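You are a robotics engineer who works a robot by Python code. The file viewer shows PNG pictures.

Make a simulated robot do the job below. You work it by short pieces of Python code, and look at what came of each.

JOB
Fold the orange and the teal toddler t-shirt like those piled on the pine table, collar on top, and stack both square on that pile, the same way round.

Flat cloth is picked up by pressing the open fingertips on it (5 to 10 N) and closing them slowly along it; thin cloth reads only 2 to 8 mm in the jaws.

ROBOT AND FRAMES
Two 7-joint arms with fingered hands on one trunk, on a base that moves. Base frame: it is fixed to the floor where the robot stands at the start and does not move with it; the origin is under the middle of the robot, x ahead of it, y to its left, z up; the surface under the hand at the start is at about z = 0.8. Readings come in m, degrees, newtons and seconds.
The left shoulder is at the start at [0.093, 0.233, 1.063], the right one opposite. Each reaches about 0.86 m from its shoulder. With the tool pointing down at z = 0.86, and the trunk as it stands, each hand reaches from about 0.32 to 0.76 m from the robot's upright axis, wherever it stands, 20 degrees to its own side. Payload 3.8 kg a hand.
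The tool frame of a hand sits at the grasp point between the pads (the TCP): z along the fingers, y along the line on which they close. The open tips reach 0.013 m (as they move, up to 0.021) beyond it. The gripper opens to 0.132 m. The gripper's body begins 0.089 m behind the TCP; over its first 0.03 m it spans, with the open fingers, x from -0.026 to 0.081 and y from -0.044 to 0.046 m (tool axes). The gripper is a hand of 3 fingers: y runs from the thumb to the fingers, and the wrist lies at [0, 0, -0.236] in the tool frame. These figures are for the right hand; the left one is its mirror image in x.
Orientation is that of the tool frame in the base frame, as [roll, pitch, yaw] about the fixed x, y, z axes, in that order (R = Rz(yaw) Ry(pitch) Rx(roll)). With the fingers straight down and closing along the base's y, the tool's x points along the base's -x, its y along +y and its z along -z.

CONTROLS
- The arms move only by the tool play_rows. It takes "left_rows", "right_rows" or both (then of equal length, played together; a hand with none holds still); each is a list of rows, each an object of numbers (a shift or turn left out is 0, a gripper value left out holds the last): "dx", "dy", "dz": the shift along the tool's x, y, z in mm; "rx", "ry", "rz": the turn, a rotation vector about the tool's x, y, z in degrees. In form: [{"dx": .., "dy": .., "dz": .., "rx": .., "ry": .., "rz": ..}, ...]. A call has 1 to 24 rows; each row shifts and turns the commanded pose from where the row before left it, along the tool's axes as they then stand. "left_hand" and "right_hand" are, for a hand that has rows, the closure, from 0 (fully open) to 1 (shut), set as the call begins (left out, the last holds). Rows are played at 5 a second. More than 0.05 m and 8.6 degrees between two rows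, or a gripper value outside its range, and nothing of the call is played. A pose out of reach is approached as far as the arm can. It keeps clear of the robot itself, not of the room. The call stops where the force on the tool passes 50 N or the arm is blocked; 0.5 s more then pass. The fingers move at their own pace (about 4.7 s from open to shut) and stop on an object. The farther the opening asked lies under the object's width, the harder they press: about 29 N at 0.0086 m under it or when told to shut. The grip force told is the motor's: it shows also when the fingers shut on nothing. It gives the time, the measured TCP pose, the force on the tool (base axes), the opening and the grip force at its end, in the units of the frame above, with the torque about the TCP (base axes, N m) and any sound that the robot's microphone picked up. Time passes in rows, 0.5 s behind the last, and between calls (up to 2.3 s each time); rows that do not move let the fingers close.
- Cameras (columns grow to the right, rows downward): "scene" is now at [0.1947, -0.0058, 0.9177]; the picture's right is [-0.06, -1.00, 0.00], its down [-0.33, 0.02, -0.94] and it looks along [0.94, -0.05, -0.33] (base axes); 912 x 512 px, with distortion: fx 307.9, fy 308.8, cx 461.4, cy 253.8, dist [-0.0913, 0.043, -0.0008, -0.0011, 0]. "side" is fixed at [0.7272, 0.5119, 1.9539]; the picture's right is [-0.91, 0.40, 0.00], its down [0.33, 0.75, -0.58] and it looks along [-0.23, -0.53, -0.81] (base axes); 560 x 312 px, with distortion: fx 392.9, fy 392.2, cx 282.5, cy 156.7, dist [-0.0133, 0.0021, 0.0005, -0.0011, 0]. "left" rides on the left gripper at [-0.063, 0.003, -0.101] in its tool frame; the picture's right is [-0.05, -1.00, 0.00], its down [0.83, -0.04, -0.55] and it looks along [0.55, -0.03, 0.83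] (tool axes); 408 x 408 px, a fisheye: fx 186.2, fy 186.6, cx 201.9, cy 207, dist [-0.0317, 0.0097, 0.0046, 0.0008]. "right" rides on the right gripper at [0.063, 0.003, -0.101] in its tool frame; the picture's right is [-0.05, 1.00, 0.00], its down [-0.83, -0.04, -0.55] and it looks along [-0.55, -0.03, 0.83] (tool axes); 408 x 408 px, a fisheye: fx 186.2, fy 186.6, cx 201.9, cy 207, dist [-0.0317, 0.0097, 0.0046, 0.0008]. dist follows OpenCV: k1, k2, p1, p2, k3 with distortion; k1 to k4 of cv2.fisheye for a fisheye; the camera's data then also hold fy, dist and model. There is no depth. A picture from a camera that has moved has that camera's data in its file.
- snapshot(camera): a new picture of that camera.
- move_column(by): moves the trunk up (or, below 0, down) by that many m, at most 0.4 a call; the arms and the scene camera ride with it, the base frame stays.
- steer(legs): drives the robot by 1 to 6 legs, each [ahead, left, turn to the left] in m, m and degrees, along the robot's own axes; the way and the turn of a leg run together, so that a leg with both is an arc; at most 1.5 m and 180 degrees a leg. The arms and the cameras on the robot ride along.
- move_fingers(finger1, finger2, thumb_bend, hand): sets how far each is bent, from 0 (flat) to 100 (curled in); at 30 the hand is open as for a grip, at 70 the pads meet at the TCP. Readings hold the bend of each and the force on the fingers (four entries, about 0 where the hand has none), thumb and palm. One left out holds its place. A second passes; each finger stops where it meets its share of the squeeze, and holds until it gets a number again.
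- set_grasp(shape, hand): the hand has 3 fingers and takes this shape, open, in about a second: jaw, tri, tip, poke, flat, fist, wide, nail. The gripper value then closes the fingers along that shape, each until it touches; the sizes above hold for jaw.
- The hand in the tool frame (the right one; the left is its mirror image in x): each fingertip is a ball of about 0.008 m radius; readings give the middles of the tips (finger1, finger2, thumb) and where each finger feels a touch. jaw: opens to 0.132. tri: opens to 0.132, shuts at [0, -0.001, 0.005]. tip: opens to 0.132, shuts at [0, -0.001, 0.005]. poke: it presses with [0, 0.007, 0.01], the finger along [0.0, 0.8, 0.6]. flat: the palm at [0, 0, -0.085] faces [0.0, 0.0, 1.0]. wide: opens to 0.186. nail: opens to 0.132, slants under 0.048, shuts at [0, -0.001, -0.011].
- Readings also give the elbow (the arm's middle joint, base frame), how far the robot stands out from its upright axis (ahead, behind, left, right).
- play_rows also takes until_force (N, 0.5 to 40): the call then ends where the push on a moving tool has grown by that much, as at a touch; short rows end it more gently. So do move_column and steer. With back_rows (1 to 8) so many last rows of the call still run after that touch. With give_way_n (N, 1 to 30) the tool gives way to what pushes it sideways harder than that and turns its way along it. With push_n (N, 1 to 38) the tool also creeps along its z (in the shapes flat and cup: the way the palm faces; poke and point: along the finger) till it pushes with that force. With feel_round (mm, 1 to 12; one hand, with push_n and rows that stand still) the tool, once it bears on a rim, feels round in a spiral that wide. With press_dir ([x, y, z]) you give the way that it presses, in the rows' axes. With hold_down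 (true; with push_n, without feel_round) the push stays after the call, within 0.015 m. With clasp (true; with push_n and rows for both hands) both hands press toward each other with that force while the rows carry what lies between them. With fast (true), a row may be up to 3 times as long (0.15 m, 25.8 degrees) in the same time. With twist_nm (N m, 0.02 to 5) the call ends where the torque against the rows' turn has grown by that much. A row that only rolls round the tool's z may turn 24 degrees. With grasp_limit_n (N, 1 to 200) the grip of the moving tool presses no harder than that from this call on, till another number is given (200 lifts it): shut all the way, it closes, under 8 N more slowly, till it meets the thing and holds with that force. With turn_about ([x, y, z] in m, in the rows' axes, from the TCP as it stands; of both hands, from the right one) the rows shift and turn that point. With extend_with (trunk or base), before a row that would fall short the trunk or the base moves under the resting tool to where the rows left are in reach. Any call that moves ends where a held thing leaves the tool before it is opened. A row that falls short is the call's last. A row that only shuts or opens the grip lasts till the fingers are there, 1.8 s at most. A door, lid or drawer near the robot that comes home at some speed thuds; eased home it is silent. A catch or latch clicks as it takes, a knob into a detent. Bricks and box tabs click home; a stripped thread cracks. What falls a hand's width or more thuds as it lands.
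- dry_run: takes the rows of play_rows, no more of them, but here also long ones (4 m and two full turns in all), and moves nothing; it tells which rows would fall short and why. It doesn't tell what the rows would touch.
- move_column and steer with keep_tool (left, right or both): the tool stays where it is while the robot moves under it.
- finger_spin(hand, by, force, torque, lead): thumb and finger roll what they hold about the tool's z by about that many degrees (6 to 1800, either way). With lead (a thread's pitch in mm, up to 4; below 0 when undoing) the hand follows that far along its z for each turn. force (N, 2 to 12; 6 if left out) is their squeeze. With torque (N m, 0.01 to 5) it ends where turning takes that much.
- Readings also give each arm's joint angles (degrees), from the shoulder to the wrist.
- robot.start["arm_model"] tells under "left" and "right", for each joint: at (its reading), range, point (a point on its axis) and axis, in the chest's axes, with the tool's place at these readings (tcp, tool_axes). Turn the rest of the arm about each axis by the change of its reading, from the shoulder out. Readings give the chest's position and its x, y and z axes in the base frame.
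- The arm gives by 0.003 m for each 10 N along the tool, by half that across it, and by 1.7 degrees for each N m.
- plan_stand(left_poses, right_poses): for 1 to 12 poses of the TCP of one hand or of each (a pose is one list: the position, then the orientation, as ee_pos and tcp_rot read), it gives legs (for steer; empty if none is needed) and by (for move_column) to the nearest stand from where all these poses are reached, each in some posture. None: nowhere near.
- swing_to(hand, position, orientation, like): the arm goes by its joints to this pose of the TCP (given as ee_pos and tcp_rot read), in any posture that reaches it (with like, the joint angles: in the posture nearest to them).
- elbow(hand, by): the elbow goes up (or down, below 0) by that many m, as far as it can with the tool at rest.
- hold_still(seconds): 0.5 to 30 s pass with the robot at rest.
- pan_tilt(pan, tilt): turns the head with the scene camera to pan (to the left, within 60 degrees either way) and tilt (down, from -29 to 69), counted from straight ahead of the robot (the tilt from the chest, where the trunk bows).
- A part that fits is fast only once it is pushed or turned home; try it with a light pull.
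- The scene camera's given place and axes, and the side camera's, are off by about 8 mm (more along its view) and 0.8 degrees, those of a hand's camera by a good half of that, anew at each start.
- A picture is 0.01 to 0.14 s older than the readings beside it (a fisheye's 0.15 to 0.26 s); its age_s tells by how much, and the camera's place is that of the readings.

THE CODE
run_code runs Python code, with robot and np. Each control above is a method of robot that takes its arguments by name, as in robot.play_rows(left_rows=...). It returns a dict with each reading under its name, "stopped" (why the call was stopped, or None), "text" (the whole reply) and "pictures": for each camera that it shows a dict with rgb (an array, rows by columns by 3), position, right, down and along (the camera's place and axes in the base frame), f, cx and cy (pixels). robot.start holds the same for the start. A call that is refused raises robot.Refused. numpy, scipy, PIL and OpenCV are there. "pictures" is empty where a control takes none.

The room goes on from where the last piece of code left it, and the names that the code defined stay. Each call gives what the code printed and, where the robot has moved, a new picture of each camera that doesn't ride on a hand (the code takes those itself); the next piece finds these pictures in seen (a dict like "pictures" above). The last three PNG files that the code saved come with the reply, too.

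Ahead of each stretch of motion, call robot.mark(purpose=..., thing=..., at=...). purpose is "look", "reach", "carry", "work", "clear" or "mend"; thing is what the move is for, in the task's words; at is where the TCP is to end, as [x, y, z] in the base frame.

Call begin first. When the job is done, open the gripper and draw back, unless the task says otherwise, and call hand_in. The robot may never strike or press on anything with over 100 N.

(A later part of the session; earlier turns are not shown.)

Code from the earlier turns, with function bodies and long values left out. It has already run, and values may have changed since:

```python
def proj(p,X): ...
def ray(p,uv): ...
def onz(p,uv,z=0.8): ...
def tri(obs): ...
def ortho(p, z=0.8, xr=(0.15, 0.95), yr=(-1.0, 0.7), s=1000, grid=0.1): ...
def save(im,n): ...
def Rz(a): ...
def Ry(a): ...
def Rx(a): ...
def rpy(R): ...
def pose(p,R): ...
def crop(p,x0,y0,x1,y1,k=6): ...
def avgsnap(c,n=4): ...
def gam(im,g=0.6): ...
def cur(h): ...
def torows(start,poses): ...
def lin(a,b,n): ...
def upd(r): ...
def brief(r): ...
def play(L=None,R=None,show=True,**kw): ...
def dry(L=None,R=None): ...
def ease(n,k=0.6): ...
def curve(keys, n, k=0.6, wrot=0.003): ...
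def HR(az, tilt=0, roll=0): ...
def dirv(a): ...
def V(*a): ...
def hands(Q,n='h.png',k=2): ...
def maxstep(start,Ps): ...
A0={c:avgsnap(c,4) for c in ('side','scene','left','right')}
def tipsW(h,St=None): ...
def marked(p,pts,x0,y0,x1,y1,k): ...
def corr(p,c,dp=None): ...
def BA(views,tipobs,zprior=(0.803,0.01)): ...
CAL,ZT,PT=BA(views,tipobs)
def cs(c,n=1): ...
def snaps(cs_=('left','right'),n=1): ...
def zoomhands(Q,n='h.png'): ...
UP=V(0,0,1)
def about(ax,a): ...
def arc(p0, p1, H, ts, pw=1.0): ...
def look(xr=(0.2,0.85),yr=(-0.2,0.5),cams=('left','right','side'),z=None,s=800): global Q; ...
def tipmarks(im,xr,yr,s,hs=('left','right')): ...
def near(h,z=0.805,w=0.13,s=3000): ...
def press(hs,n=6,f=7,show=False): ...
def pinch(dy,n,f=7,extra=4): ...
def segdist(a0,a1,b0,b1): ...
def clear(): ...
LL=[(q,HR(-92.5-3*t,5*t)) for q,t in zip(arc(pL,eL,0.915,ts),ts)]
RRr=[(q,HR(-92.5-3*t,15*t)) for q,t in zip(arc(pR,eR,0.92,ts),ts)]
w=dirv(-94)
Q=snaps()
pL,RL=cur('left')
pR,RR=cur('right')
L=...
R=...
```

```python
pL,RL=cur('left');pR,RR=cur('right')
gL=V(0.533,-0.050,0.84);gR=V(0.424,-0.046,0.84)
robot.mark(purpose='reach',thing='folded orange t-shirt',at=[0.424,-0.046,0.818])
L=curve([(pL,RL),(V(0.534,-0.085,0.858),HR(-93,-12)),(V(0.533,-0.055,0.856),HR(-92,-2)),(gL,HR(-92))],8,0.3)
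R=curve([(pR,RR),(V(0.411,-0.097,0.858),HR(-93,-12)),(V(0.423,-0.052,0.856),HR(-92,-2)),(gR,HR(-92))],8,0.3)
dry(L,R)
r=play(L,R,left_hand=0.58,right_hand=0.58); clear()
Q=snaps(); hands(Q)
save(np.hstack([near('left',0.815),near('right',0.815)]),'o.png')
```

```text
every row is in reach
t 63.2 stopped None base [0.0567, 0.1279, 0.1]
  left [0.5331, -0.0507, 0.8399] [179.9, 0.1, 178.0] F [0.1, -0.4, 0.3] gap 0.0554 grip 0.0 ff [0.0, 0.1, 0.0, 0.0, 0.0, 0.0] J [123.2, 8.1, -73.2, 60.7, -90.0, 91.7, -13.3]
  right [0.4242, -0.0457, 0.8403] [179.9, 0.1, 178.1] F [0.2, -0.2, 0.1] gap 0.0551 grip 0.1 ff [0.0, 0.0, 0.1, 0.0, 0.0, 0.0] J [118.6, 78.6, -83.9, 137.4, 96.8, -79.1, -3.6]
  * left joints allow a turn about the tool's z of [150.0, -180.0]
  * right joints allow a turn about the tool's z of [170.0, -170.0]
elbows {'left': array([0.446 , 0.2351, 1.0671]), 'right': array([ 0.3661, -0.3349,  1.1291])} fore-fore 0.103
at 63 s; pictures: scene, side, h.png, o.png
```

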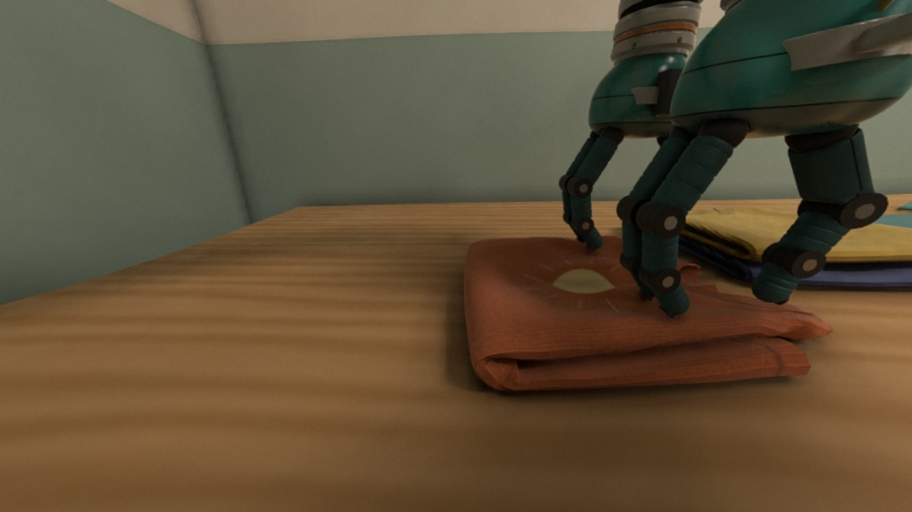

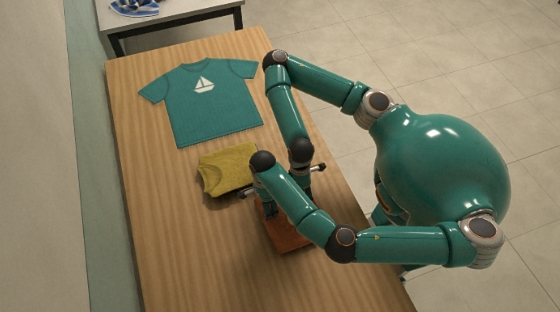

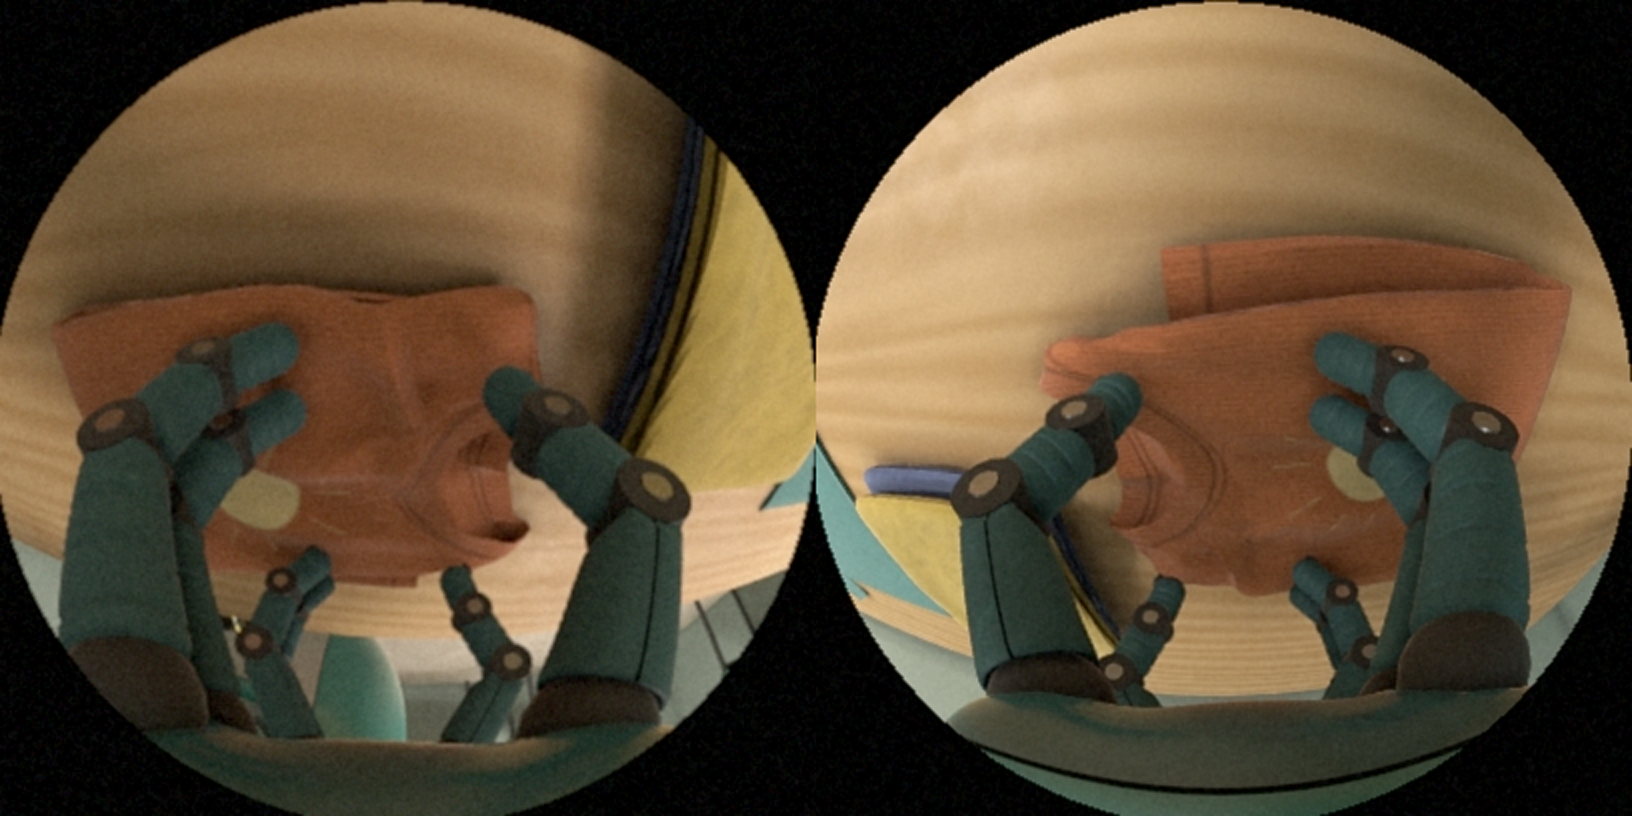

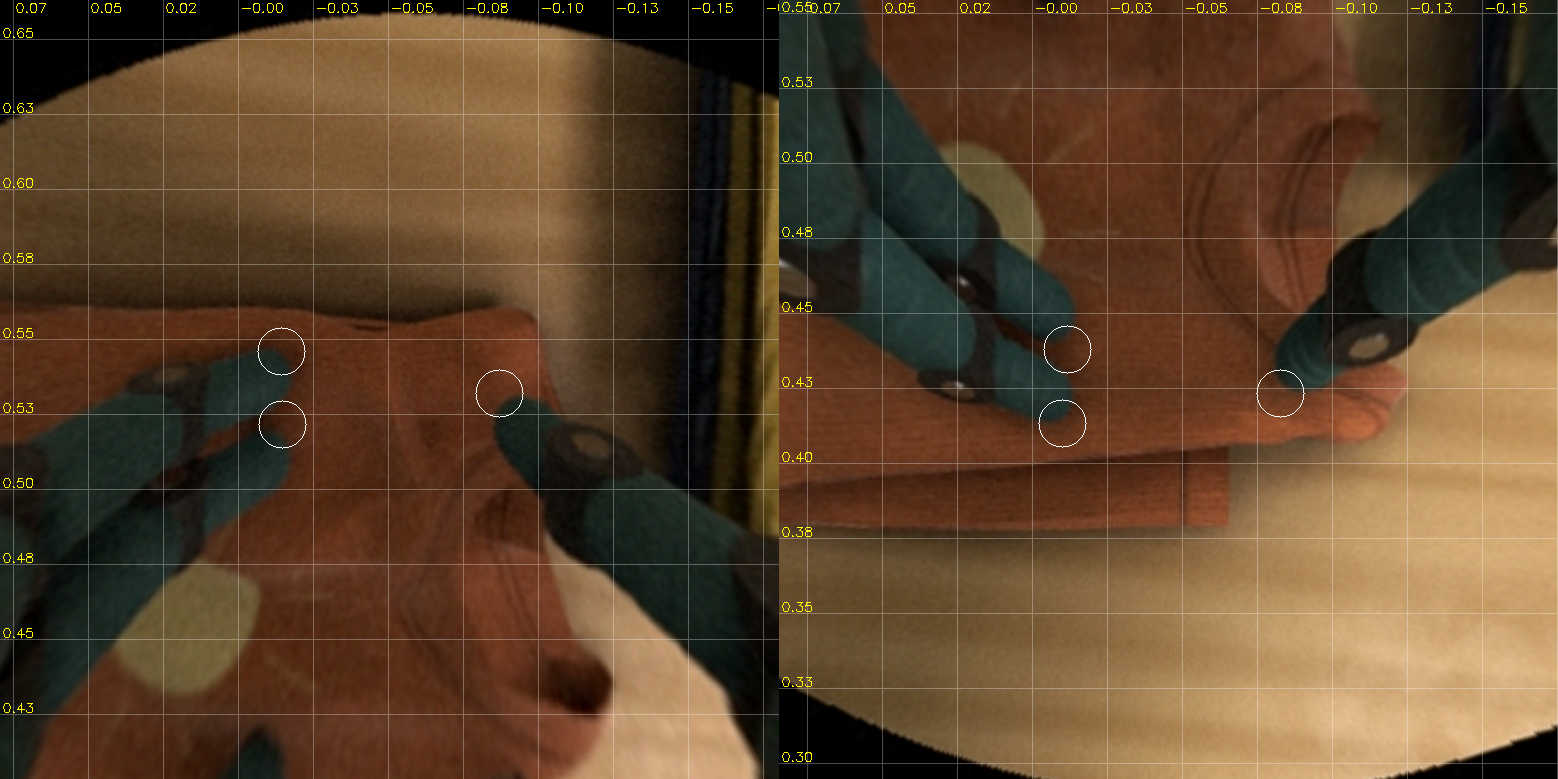

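```python
L=lin(cur('left'),(V(0.534,-0.049,0.826),HR(-92)),2);R=lin(cur('right'),(V(0.424,-0.044,0.828),HR(-92)),2)
play(L,R,show=False)
press(('left','right'),6,8,show=True)
robot.mark(purpose='work',thing='folded orange t-shirt (pinch all layers)',at=[0.425,-0.018,0.818])
pinch({'left':26,'right':26},10,8)
Q=snaps(); zoomhands(Q)
save(gam(crop(cs('scene'),440,200,900,420,3),0.7),'a.png')
```

```text
t 65.7 stopped None base [0.0567, 0.1279, 0.1]
  left [0.5336, -0.0482, 0.8202] [179.7, 0.1, 178.0] F [0.6, -0.4, 7.0] gap 0.0548 grip 0.2 ff [0.1, 0.1, 0.0, 0.0, 0.0, 0.0] J [121.5, 7.8, -74.4, 60.8, -91.1, 90.3, -13.4]
  right [0.4247, -0.0439, 0.8227] [179.8, 0.0, 177.9] F [0.3, -0.9, 7.3] gap 0.0551 grip 0.1 ff [0.0, 0.0, 0.1, 0.0, 0.0, 0.1] J [116.2, 77.4, -84.9, 137.2, 93.6, -77.8, -2.8]
  * left_mean force [0.24, -0.33, 4.02]
  * right_mean force [0.75, -0.6, 4.57]
  * left joints allow a turn about the tool's z of [150.0, -180.0]
  * right joints allow a turn about the tool's z of [170.0, -170.0]
t 68.9 stopped None base [0.0567, 0.1278, 0.1]
  left [0.5344, -0.0233, 0.8198] [-179.9, 0.0, 178.0] F [-1.0, -1.4, 6.1] gap 0.0078 grip 29.0 ff [0.0, 0.0, 0.1, 0.0, 0.1, 0.0] J [119.9, 13.1, -74.4, 68.3, -91.1, 90.1, -11.4]
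  right [0.4252, -0.0182, 0.8233] [-179.9, -0.1, 178.0] F [0.6, -0.8, 5.3] gap 0.0075 grip 28.4 ff [0.0, 0.0, 0.0, 0.0, 0.0, 0.0] J [117.0, 71.7, -84.3, 135.5, 93.7, -78.8, 1.4]
  * left_mean force [-0.87, -0.51, 7.69]
  * right_mean force [0.43, -0.66, 7.54]
  * left joints allow a turn about the tool's z of [160.0, -180.0]
  * right joints allow a turn about the tool's z of [170.0, -170.0]
at 70 s; pictures: scene, side, h.png, a.png
```

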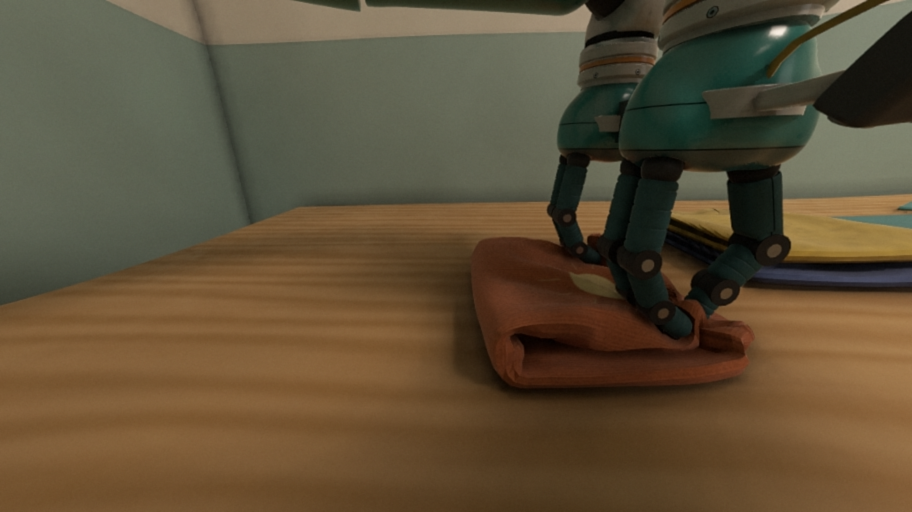

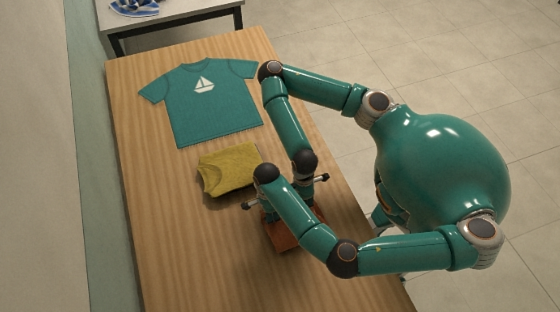

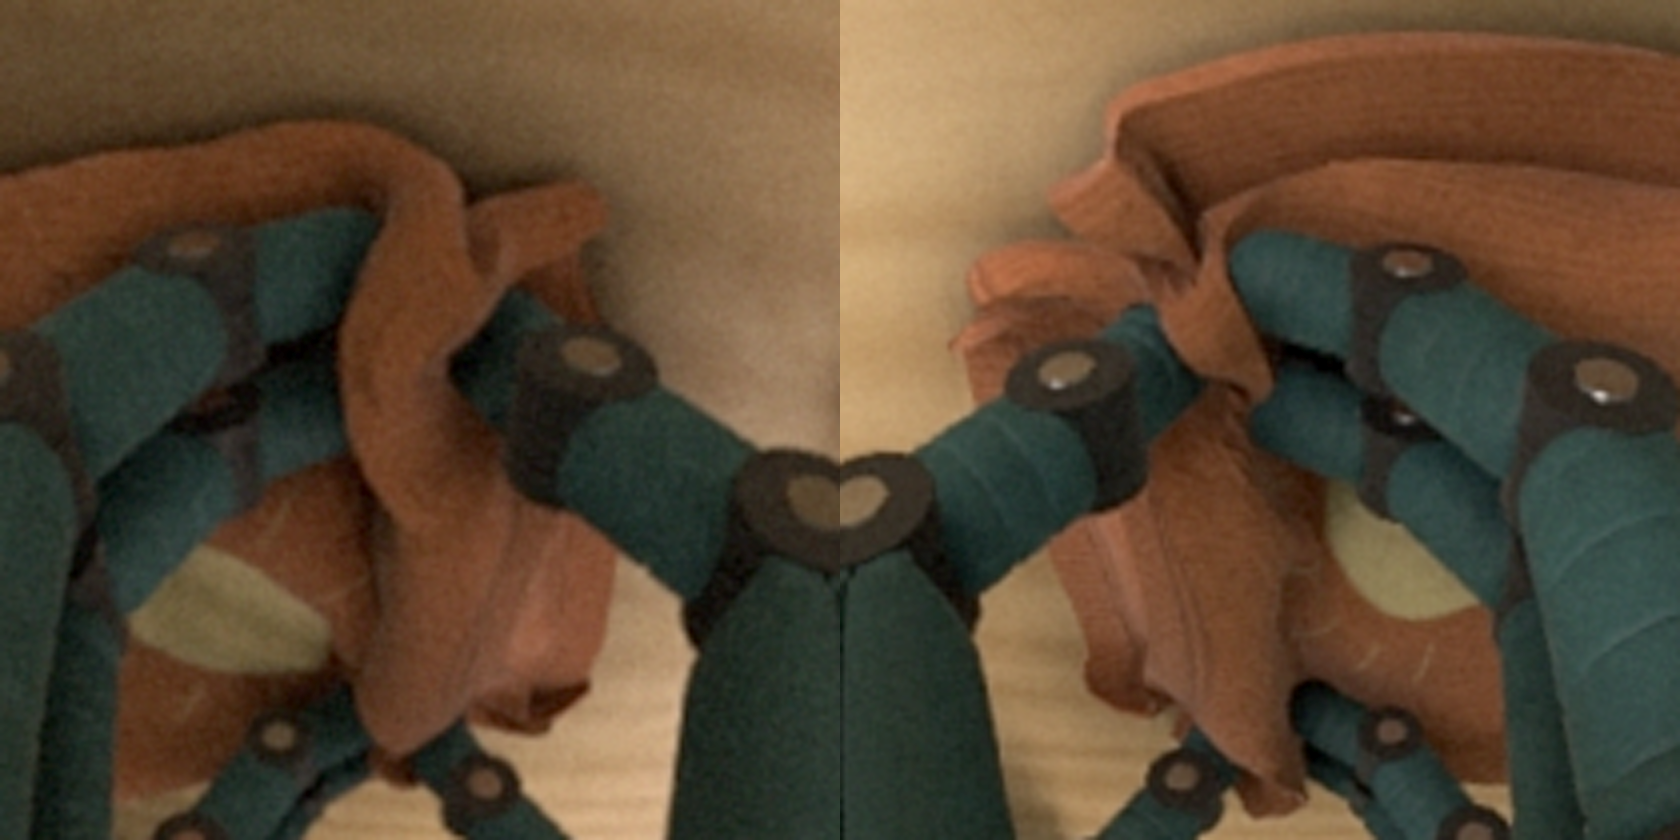

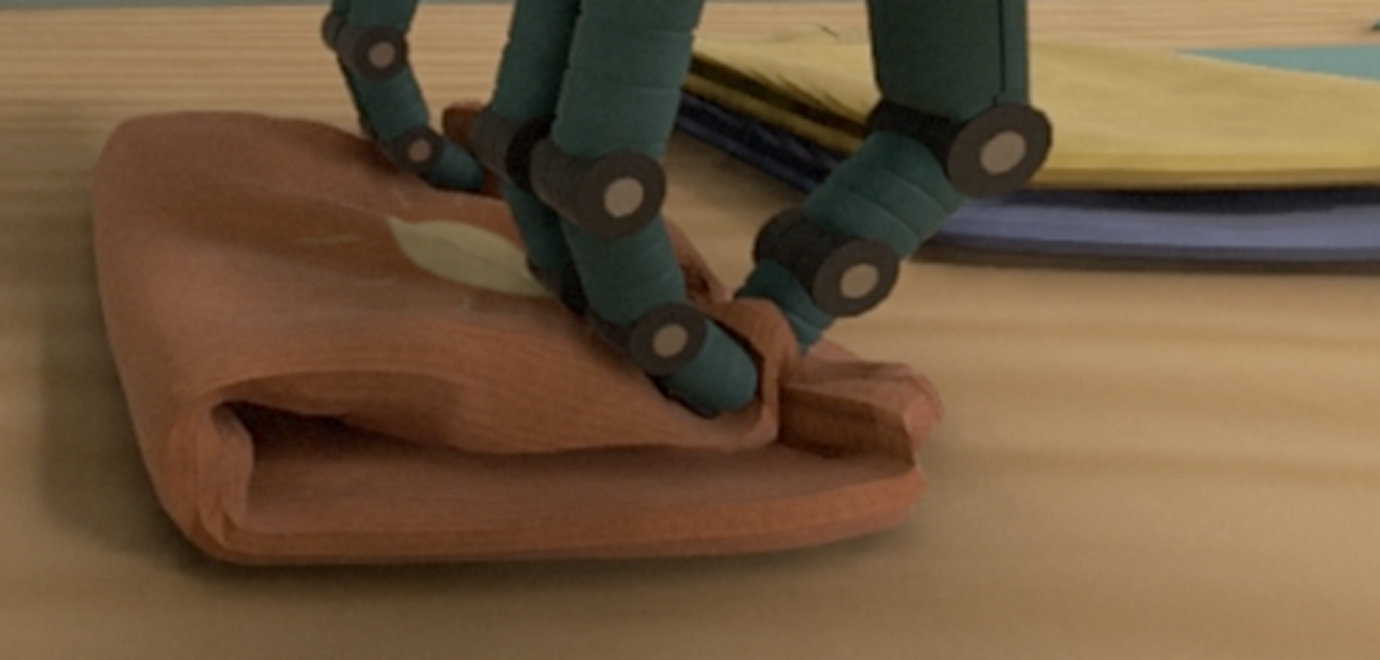

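```python
pL,RL=cur('left');pR,RR=cur('right')
gripL,gripR=pL.copy(),pR.copy()
robot.mark(purpose='carry',thing='folded orange t-shirt',at=[0.61,-0.29,0.87])
dl=V(0,0.012,0.06)
L=curve([(pL,RL),(pL+dl,HR(-92,-5))],5,0.5);R=curve([(pR,RR),(pR+dl,HR(-92,-5))],5,0.5)
r=play(L,R)
Q=snaps(); hands(Q)
```

```text
t 71.6 stopped None base [0.0567, 0.1279, 0.1]
  left [0.5353, -0.0111, 0.8767] [-175.1, 0.0, 178.1] F [-0.2, -0.6, -0.9] gap 0.0075 grip 29.0 ff [0.1, 0.0, 0.1, 0.1, 0.1, 0.0] J [122.0, 19.8, -69.5, 75.4, -87.9, 91.3, -9.9]
  right [0.4249, -0.006, 0.8812] [-175.1, -0.1, 177.8] F [0.4, 0.0, -0.2] gap 0.007 grip 29.0 ff [0.0, 0.0, 0.1, 0.0, 0.0, 0.0] J [125.0, 67.4, -80.2, 132.2, 104.0, -87.9, 3.8]
  * left joints allow a turn about the tool's z of [160.0, -180.0]
  * right joints allow a turn about the tool's z of [170.0, -180.0]
at 72 s; pictures: scene, side, h.png
```

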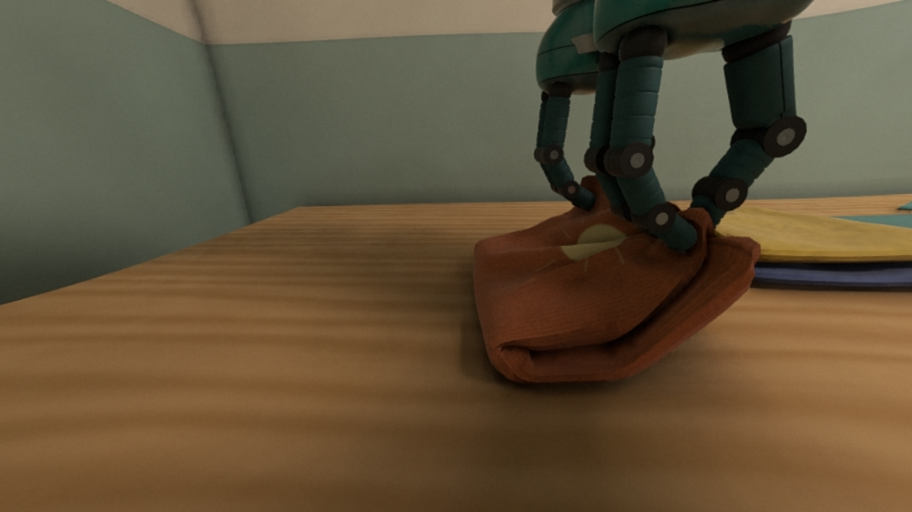

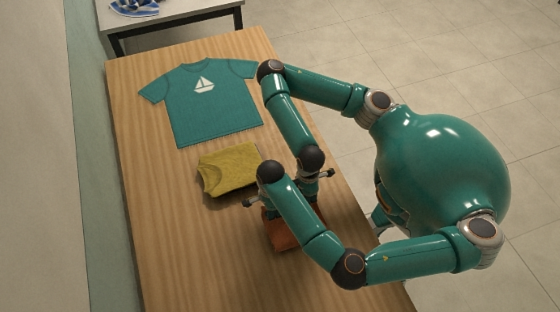

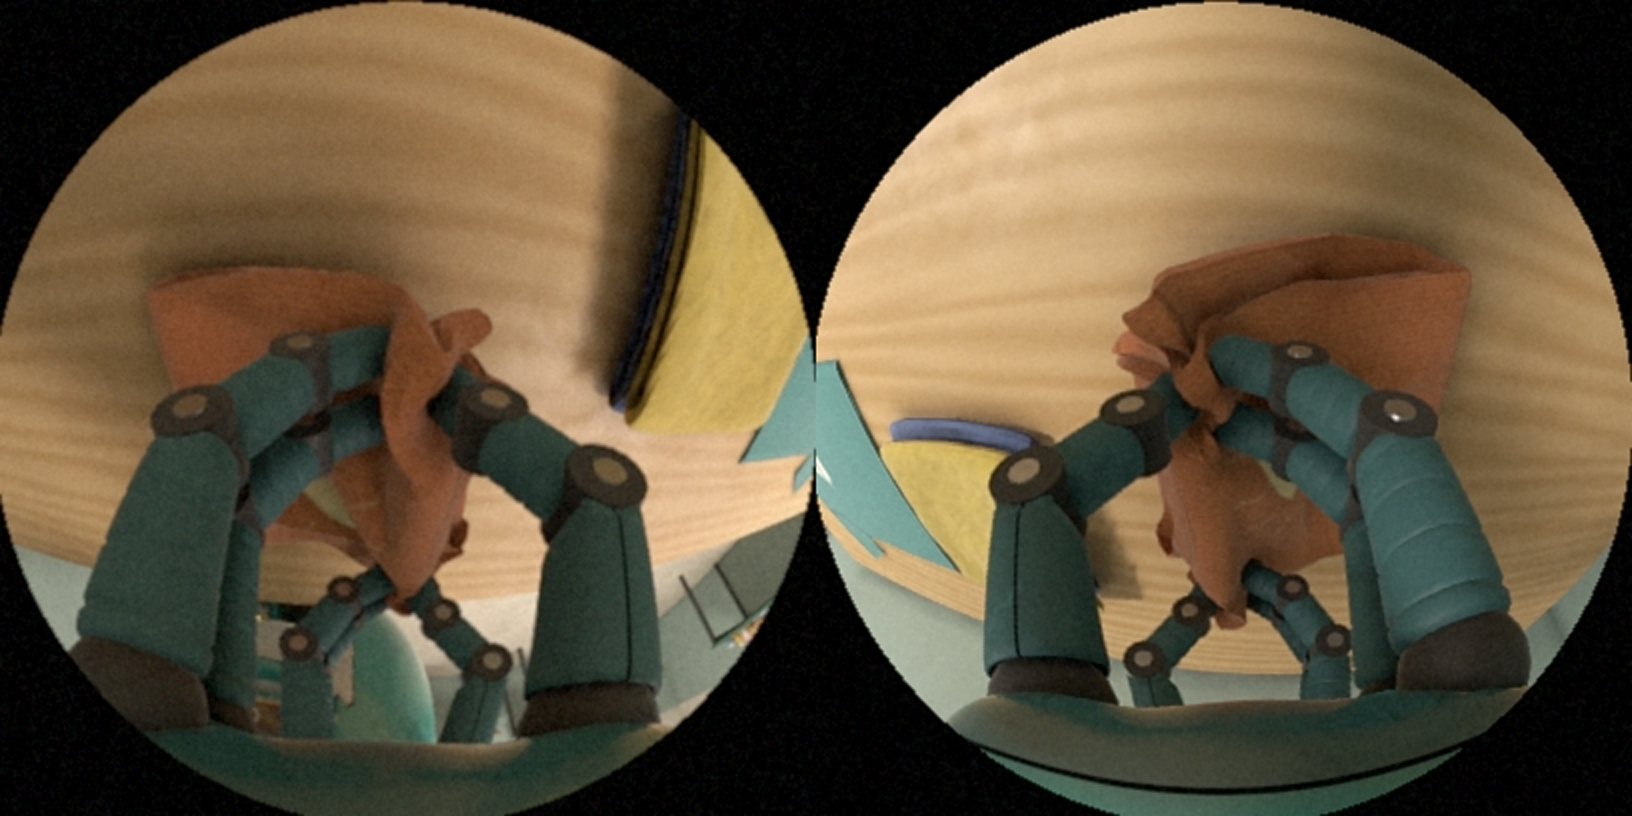

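```python
xr=(0.42,0.76);yr=(-0.38,-0.11)
ims=[ortho(corr(A0[c],CAL[c]),z=0.835,xr=xr,yr=yr,s=2000,grid=0.05) for c in ('right','side')]+[ortho(Q['left'],z=0.835,xr=xr,yr=yr,s=2000,grid=0.05)]
save(gam(np.hstack(ims),0.8),'a.png')
pr,ps_,pc=[corr(A0[c],CAL[c]) for c in ('right','side','scene')]
for n,o in dict(NL=[(pr,(223.3,213)),(pc,(586.5,241)),(ps_,(267,178.3))],NR=[(pr,(142,215)),(pc,(746,234)),(ps_,(254,141.7))],FL=[(pr,(222.5,268)),(pc,(538,203.3)),(ps_,(213,197))]).items():
    X,e=tri(o);print(n,X.round(4),np.round(e,4))
```

```text
NL [ 0.4913 -0.146   0.8339] [0.0021 0.0017 0.0012]
NR [ 0.4779 -0.309   0.8412] [0.0082 0.0025 0.0065]
FL [ 0.6768 -0.146   0.8384] [0.0033 0.0007 0.0028]
at 72 s; pictures: a.png
```

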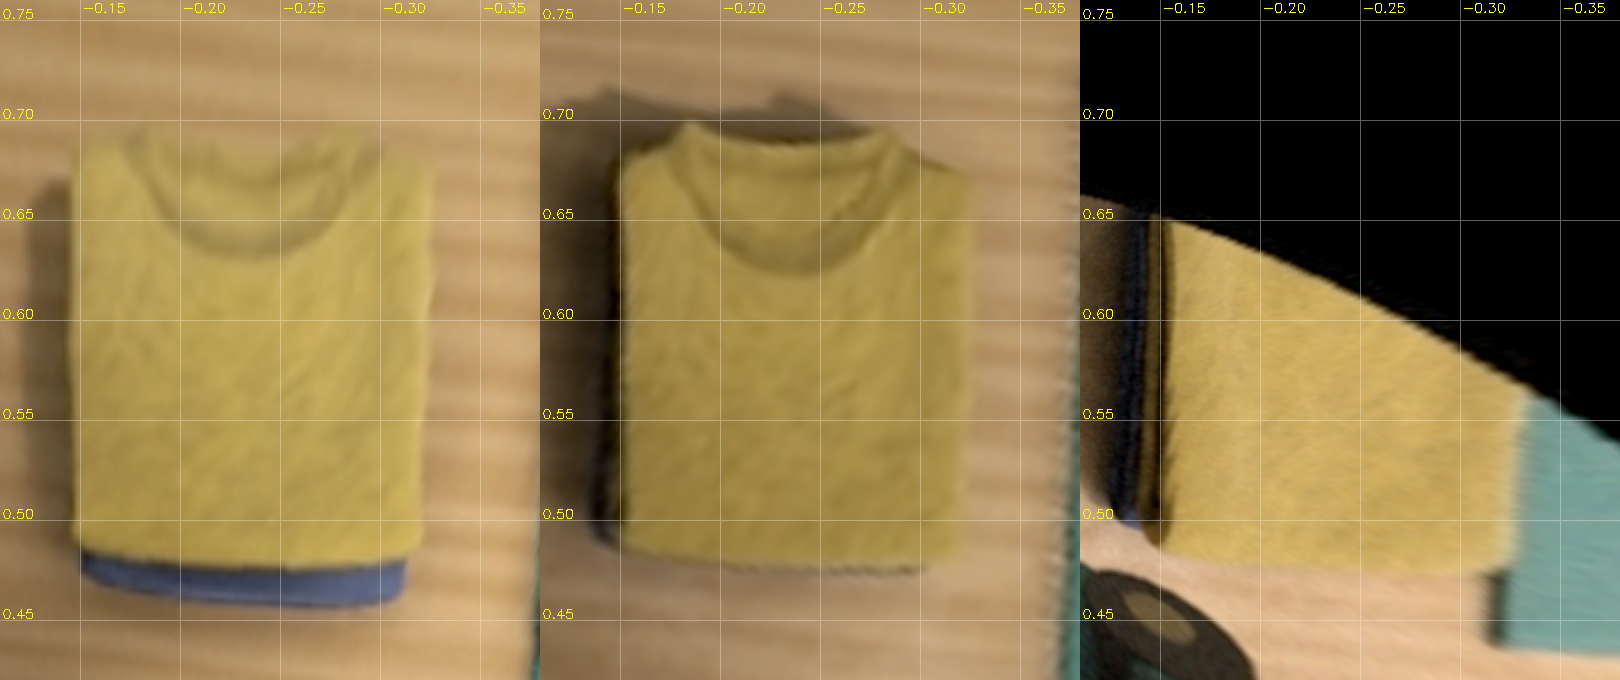

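```python
def pair(mid,az,tilt,sep):
    # both hands side by side; az: heading from fingers to thumb; left hand on the left of it
    s=dirv(az+90)*sep/2
    return (np.asarray(mid)+s,HR(az,tilt)),(np.asarray(mid)-s,HR(az,tilt))
def pairpath(keys,n,sep,k=0.4):
    from scipy.interpolate import PchipInterpolator
    K=np.array(keys,float); d=np.linalg.norm(np.diff(K,axis=0)*[1,1,1,0.003,0.003],axis=1); s=np.r_[0,np.cumsum(d)];s/=s[-1]
    F=PchipInterpolator(s,K)(np.clip(ease(n,k),0,1)); o=[pair(f[:3],f[3],f[4],sep) for f in F]
    return [a for a,b in o],[b for a,b in o]
pL,RL=cur('left');pR,RR=cur('right');m=(pL+pR)/2;sep=np.linalg.norm((pL-pR)[:2]);print(m,sep)
L,R=pairpath([[*m,-92,-5],[0.482,0.05,0.97,-90,-18],[0.50,0.085,1.015,-55,-25],[0.525,0.09,1.02,-1,-25]],20,sep)
print(maxstep(cur('left'),L),maxstep(cur('right'),R));dry(L,R)
r=play(L,R);clear()
Q=snaps(); hands(Q)
```

```text
[ 0.4801  -0.00855  0.87895] 0.11051773613316553
(np.float64(19.16992159373672), np.float64(9.017165766563139)) (np.float64(18.050168909408022), np.float64(9.017165766563139))
every row is in reach
Traceback (most recent call last):
  File "code34", line 14, in <module>
    r=play(L,R);clear()
  File "code6", line 17, in play
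    r=upd(robot.play_rows(**a,**kw))
          ~~~~~~~~~~~~~~~^^^^^^^^^^
Refused: row 10 steps farther than a row can; nothing moved
at 72 s; pictures: scene, side
```

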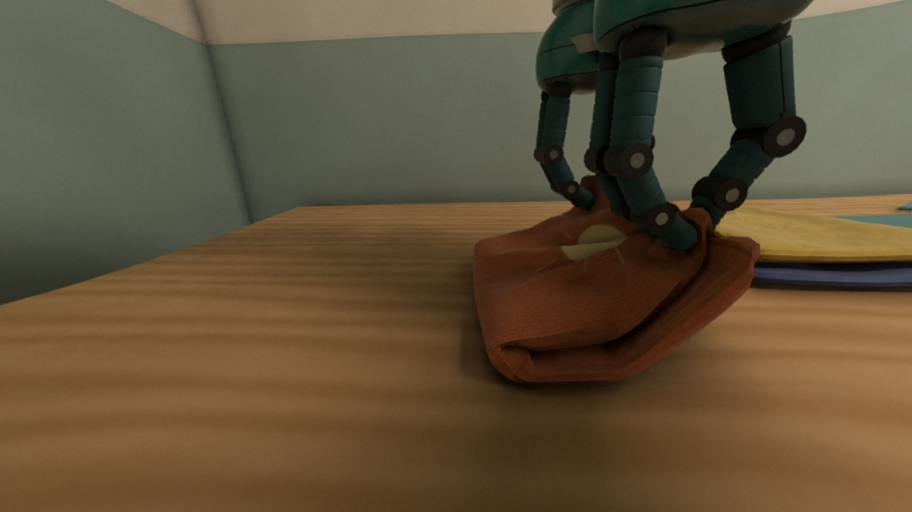

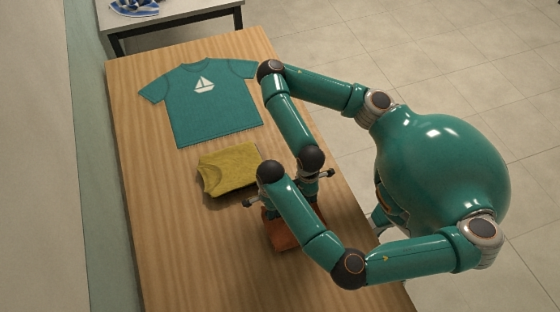

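```python
L,R=pairpath([[*m,-92,-5],[0.482,0.05,0.97,-90,-18],[0.50,0.085,1.015,-55,-25],[0.525,0.09,1.02,-1,-25]],24,sep)
print(maxstep(cur('left'),L),maxstep(cur('right'),R))
r=play(L,R);clear()
Q=snaps(); hands(Q)
```

```text
(np.float64(15.921070415301115), np.float64(7.570183538926087)) (np.float64(15.022955530508431), np.float64(7.570183538926087))
t 77.1 stopped None base [0.0567, 0.1279, 0.1]
  left [0.5263, 0.1465, 1.0204] [-154.9, 0.1, -91.1] F [-0.7, 0.0, -0.4] gap 0.007 grip 29.2 ff [0.0, 0.1, 0.0, 0.0, 0.2, 0.1] J [134.6, 49.4, -67.0, 113.5, -89.6, 99.2, 92.6]
  right [0.5239, 0.0347, 1.0198] [-154.9, -0.2, -90.8] F [0.0, 0.3, -0.5] gap 0.0067 grip 29.5 ff [0.1, 0.0, 0.1, 0.0, 0.0, 0.0] J [137.1, 64.8, -72.0, 122.3, 94.6, -94.0, -90.9]
  * left joints allow a turn about the tool's z of [260.0, -80.0]
  * right joints allow a turn about the tool's z of [260.0, -80.0]
elbows {'left': array([0.437, 0.443, 1.185]), 'right': array([ 0.3992, -0.2591,  1.1999])} fore-fore 0.111
at 77 s; pictures: scene, side, h.png
```

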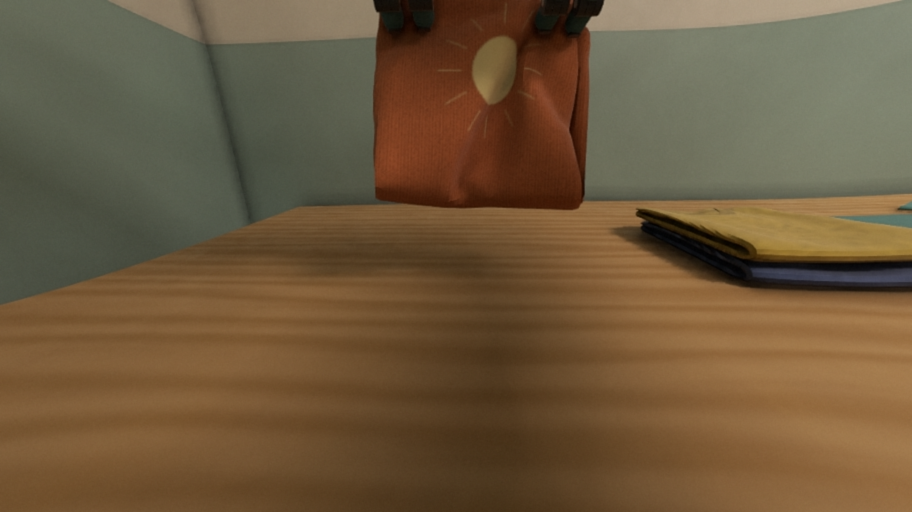

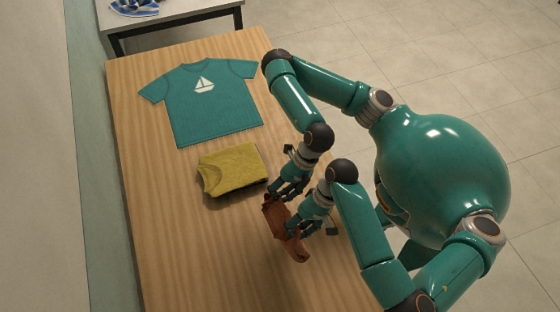

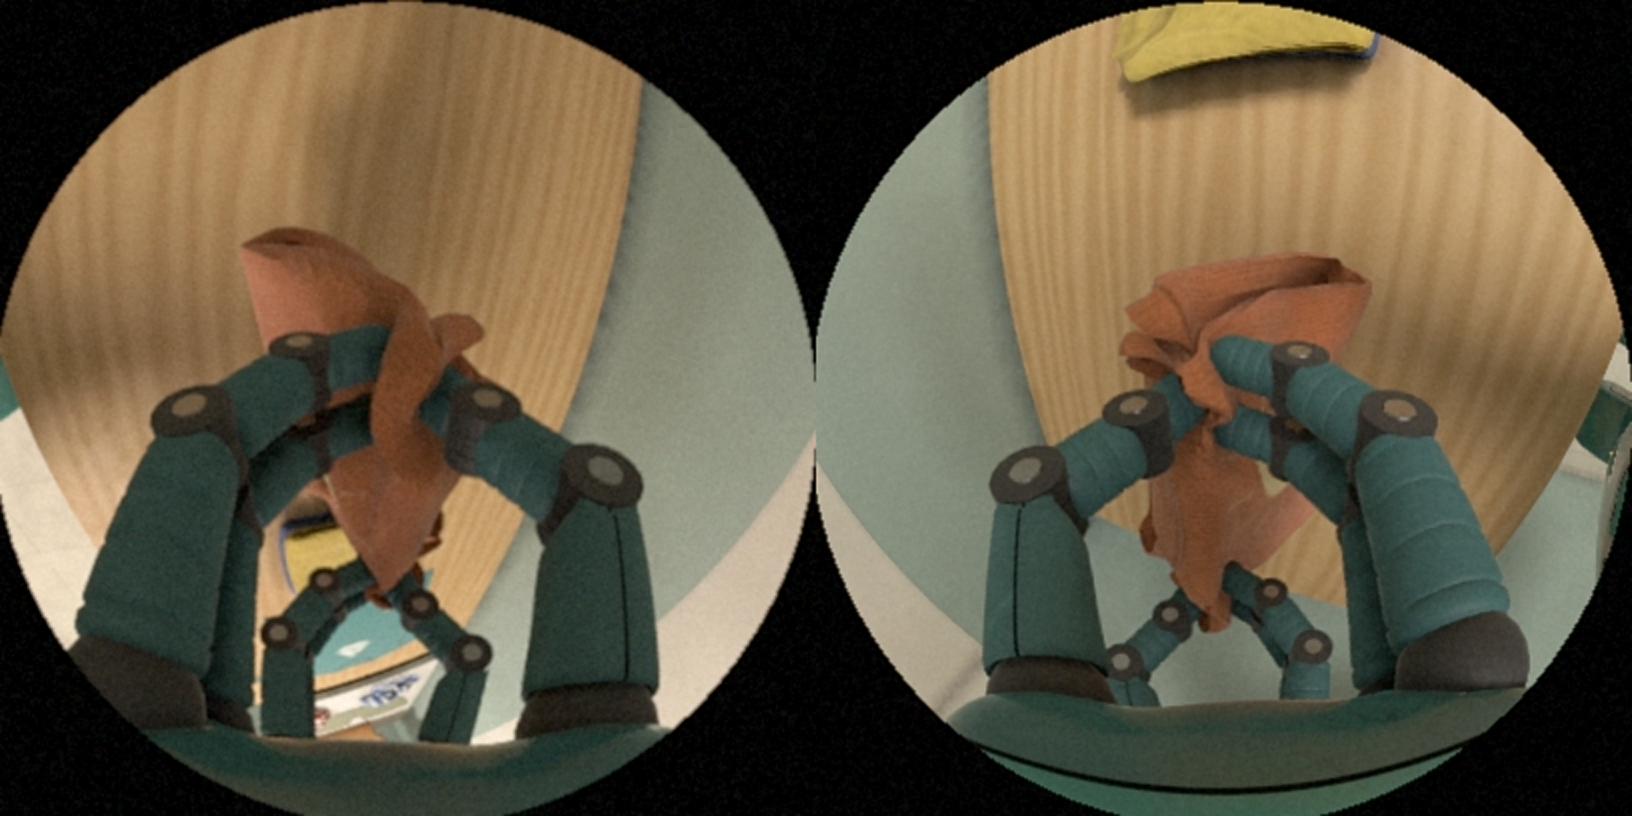

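```python
sc=cs('scene')
BL,e1=tri([(Q['left'],(121,122.5)),(sc,(376,196))]);BR,e2=tri([(Q['right'],(277.5,141)),(sc,(582,205))])
print(BL.round(4),e1,BR.round(4),e2)
m=(cur('left')[0]+cur('right')[0])/2; print((BL-m).round(3),(BR-m).round(3))
r=upd(robot.steer(legs=[[-0.022,-0.318,0]])); brief(r)
Q=snaps(('left','right','scene','side')); hands(Q)
```

```text
[0.4914 0.177  0.8912] [0.0005918820093417465, 0.0005918820093416953] [0.4882 0.0205 0.8815] [0.0021464727200517105, 0.0021464727200517946]
[-0.034  0.086 -0.129] [-0.037 -0.07  -0.139]
t 81.3 stopped None base [0.038, -0.1898, 0.3]
  left [0.5055, -0.1715, 1.0203] [-154.9, 0.2, -91.2] F [-0.4, -0.4, -0.8] gap 0.007 grip 28.9 ff [0.0, 0.0, 0.0, 0.0, 0.1, 0.0] J [134.6, 49.4, -66.9, 113.5, -89.6, 99.2, 92.5]
  right [0.5028, -0.2828, 1.0196] [-154.9, -0.2, -90.9] F [0.1, 0.2, -0.2] gap 0.0067 grip 29.0 ff [0.0, 0.1, 0.0, 0.0, 0.0, 0.0] J [137.1, 64.8, -72.0, 122.3, 94.6, -94.0, -90.7]
at 81 s; pictures: scene, side, h.png
```

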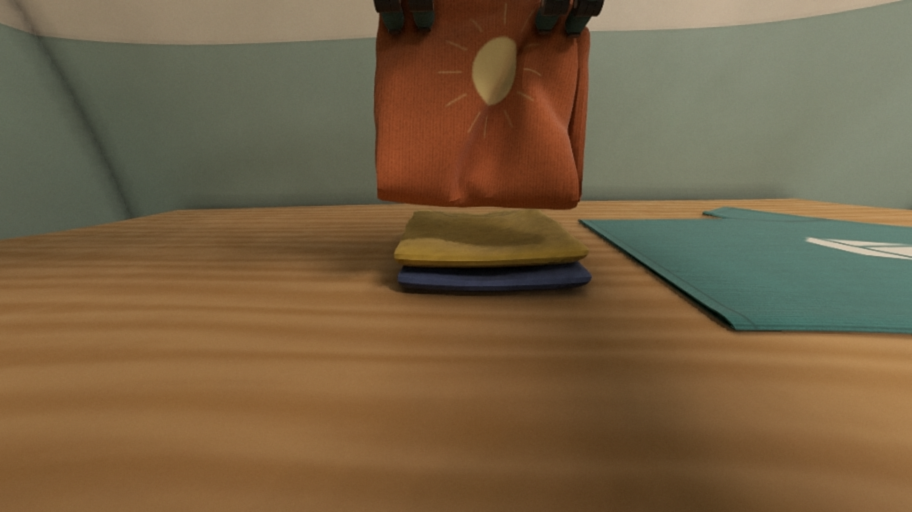

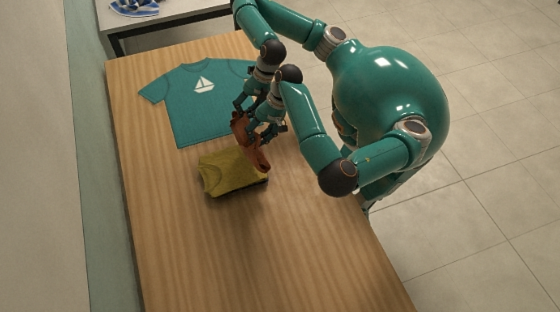

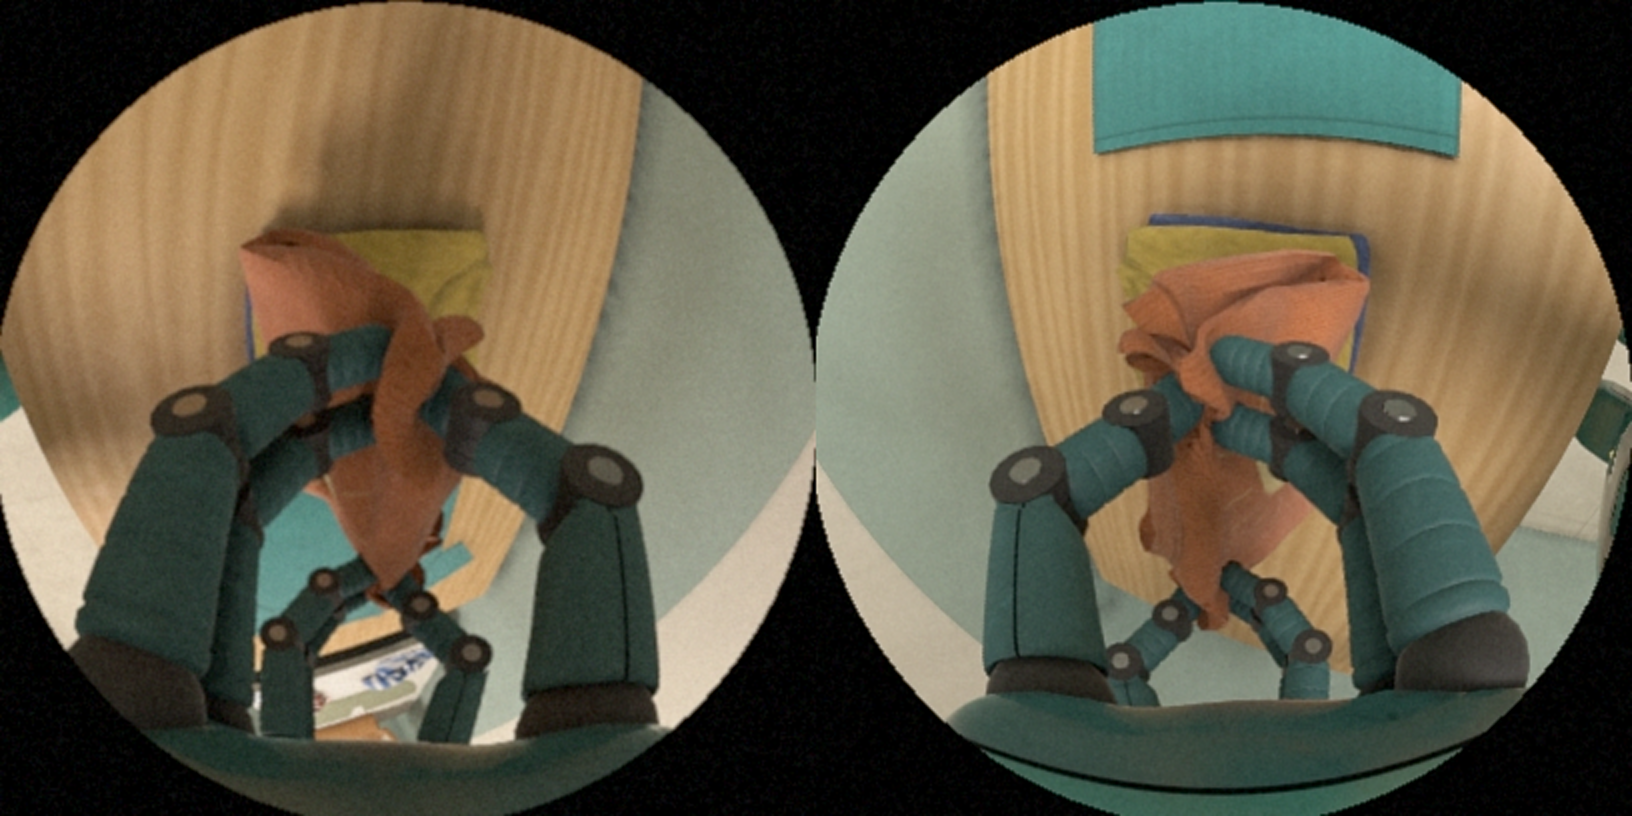

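```python
m=(cur('left')[0]+cur('right')[0])/2
c0=V(0.480,-0.243,0.838)
def arcpt(el,rad,y): return [c0[0]+rad*np.cos(np.radians(el)),y,c0[2]+rad*np.sin(np.radians(el))]
robot.mark(purpose='carry',thing='folded orange t-shirt',at=[0.61,-0.29,0.87])
L,R=pairpath([[*m,-1,-25],arcpt(76,0.150,-0.243)+[-1,-25],arcpt(70,0.137,-0.243)+[-1,-25],arcpt(48,0.135,-0.240)+[-1,-24]],10,sep)
dry(L,R);r=play(L,R)
Q=snaps(('left','right','scene','side')); hands(Q)
```

```text
every row is in reach
t 84.1 stopped None base [0.038, -0.1896, 0.3]
  left [0.5703, -0.1845, 0.9382] [-155.7, -0.1, -91.0] F [-0.5, -0.4, -0.2] gap 0.007 grip 29.2 ff [0.0, 0.0, 0.0, 0.1, 0.0, 0.0] J [125.9, 45.4, -73.1, 105.1, -100.9, 91.2, 86.4]
  right [0.5686, -0.2958, 0.9382] [-156.1, 0.2, -91.2] F [0.5, 0.1, 0.1] gap 0.007 grip 29.0 ff [0.0, 0.1, 0.0, 0.0, 0.1, 0.0] J [126.9, 64.1, -78.1, 116.0, 83.2, -85.2, -97.4]
  * left joints allow a turn about the tool's z of [260.0, -90.0]
  * right joints allow a turn about the tool's z of [270.0, -70.0]
at 84 s; pictures: scene, side, h.png
```

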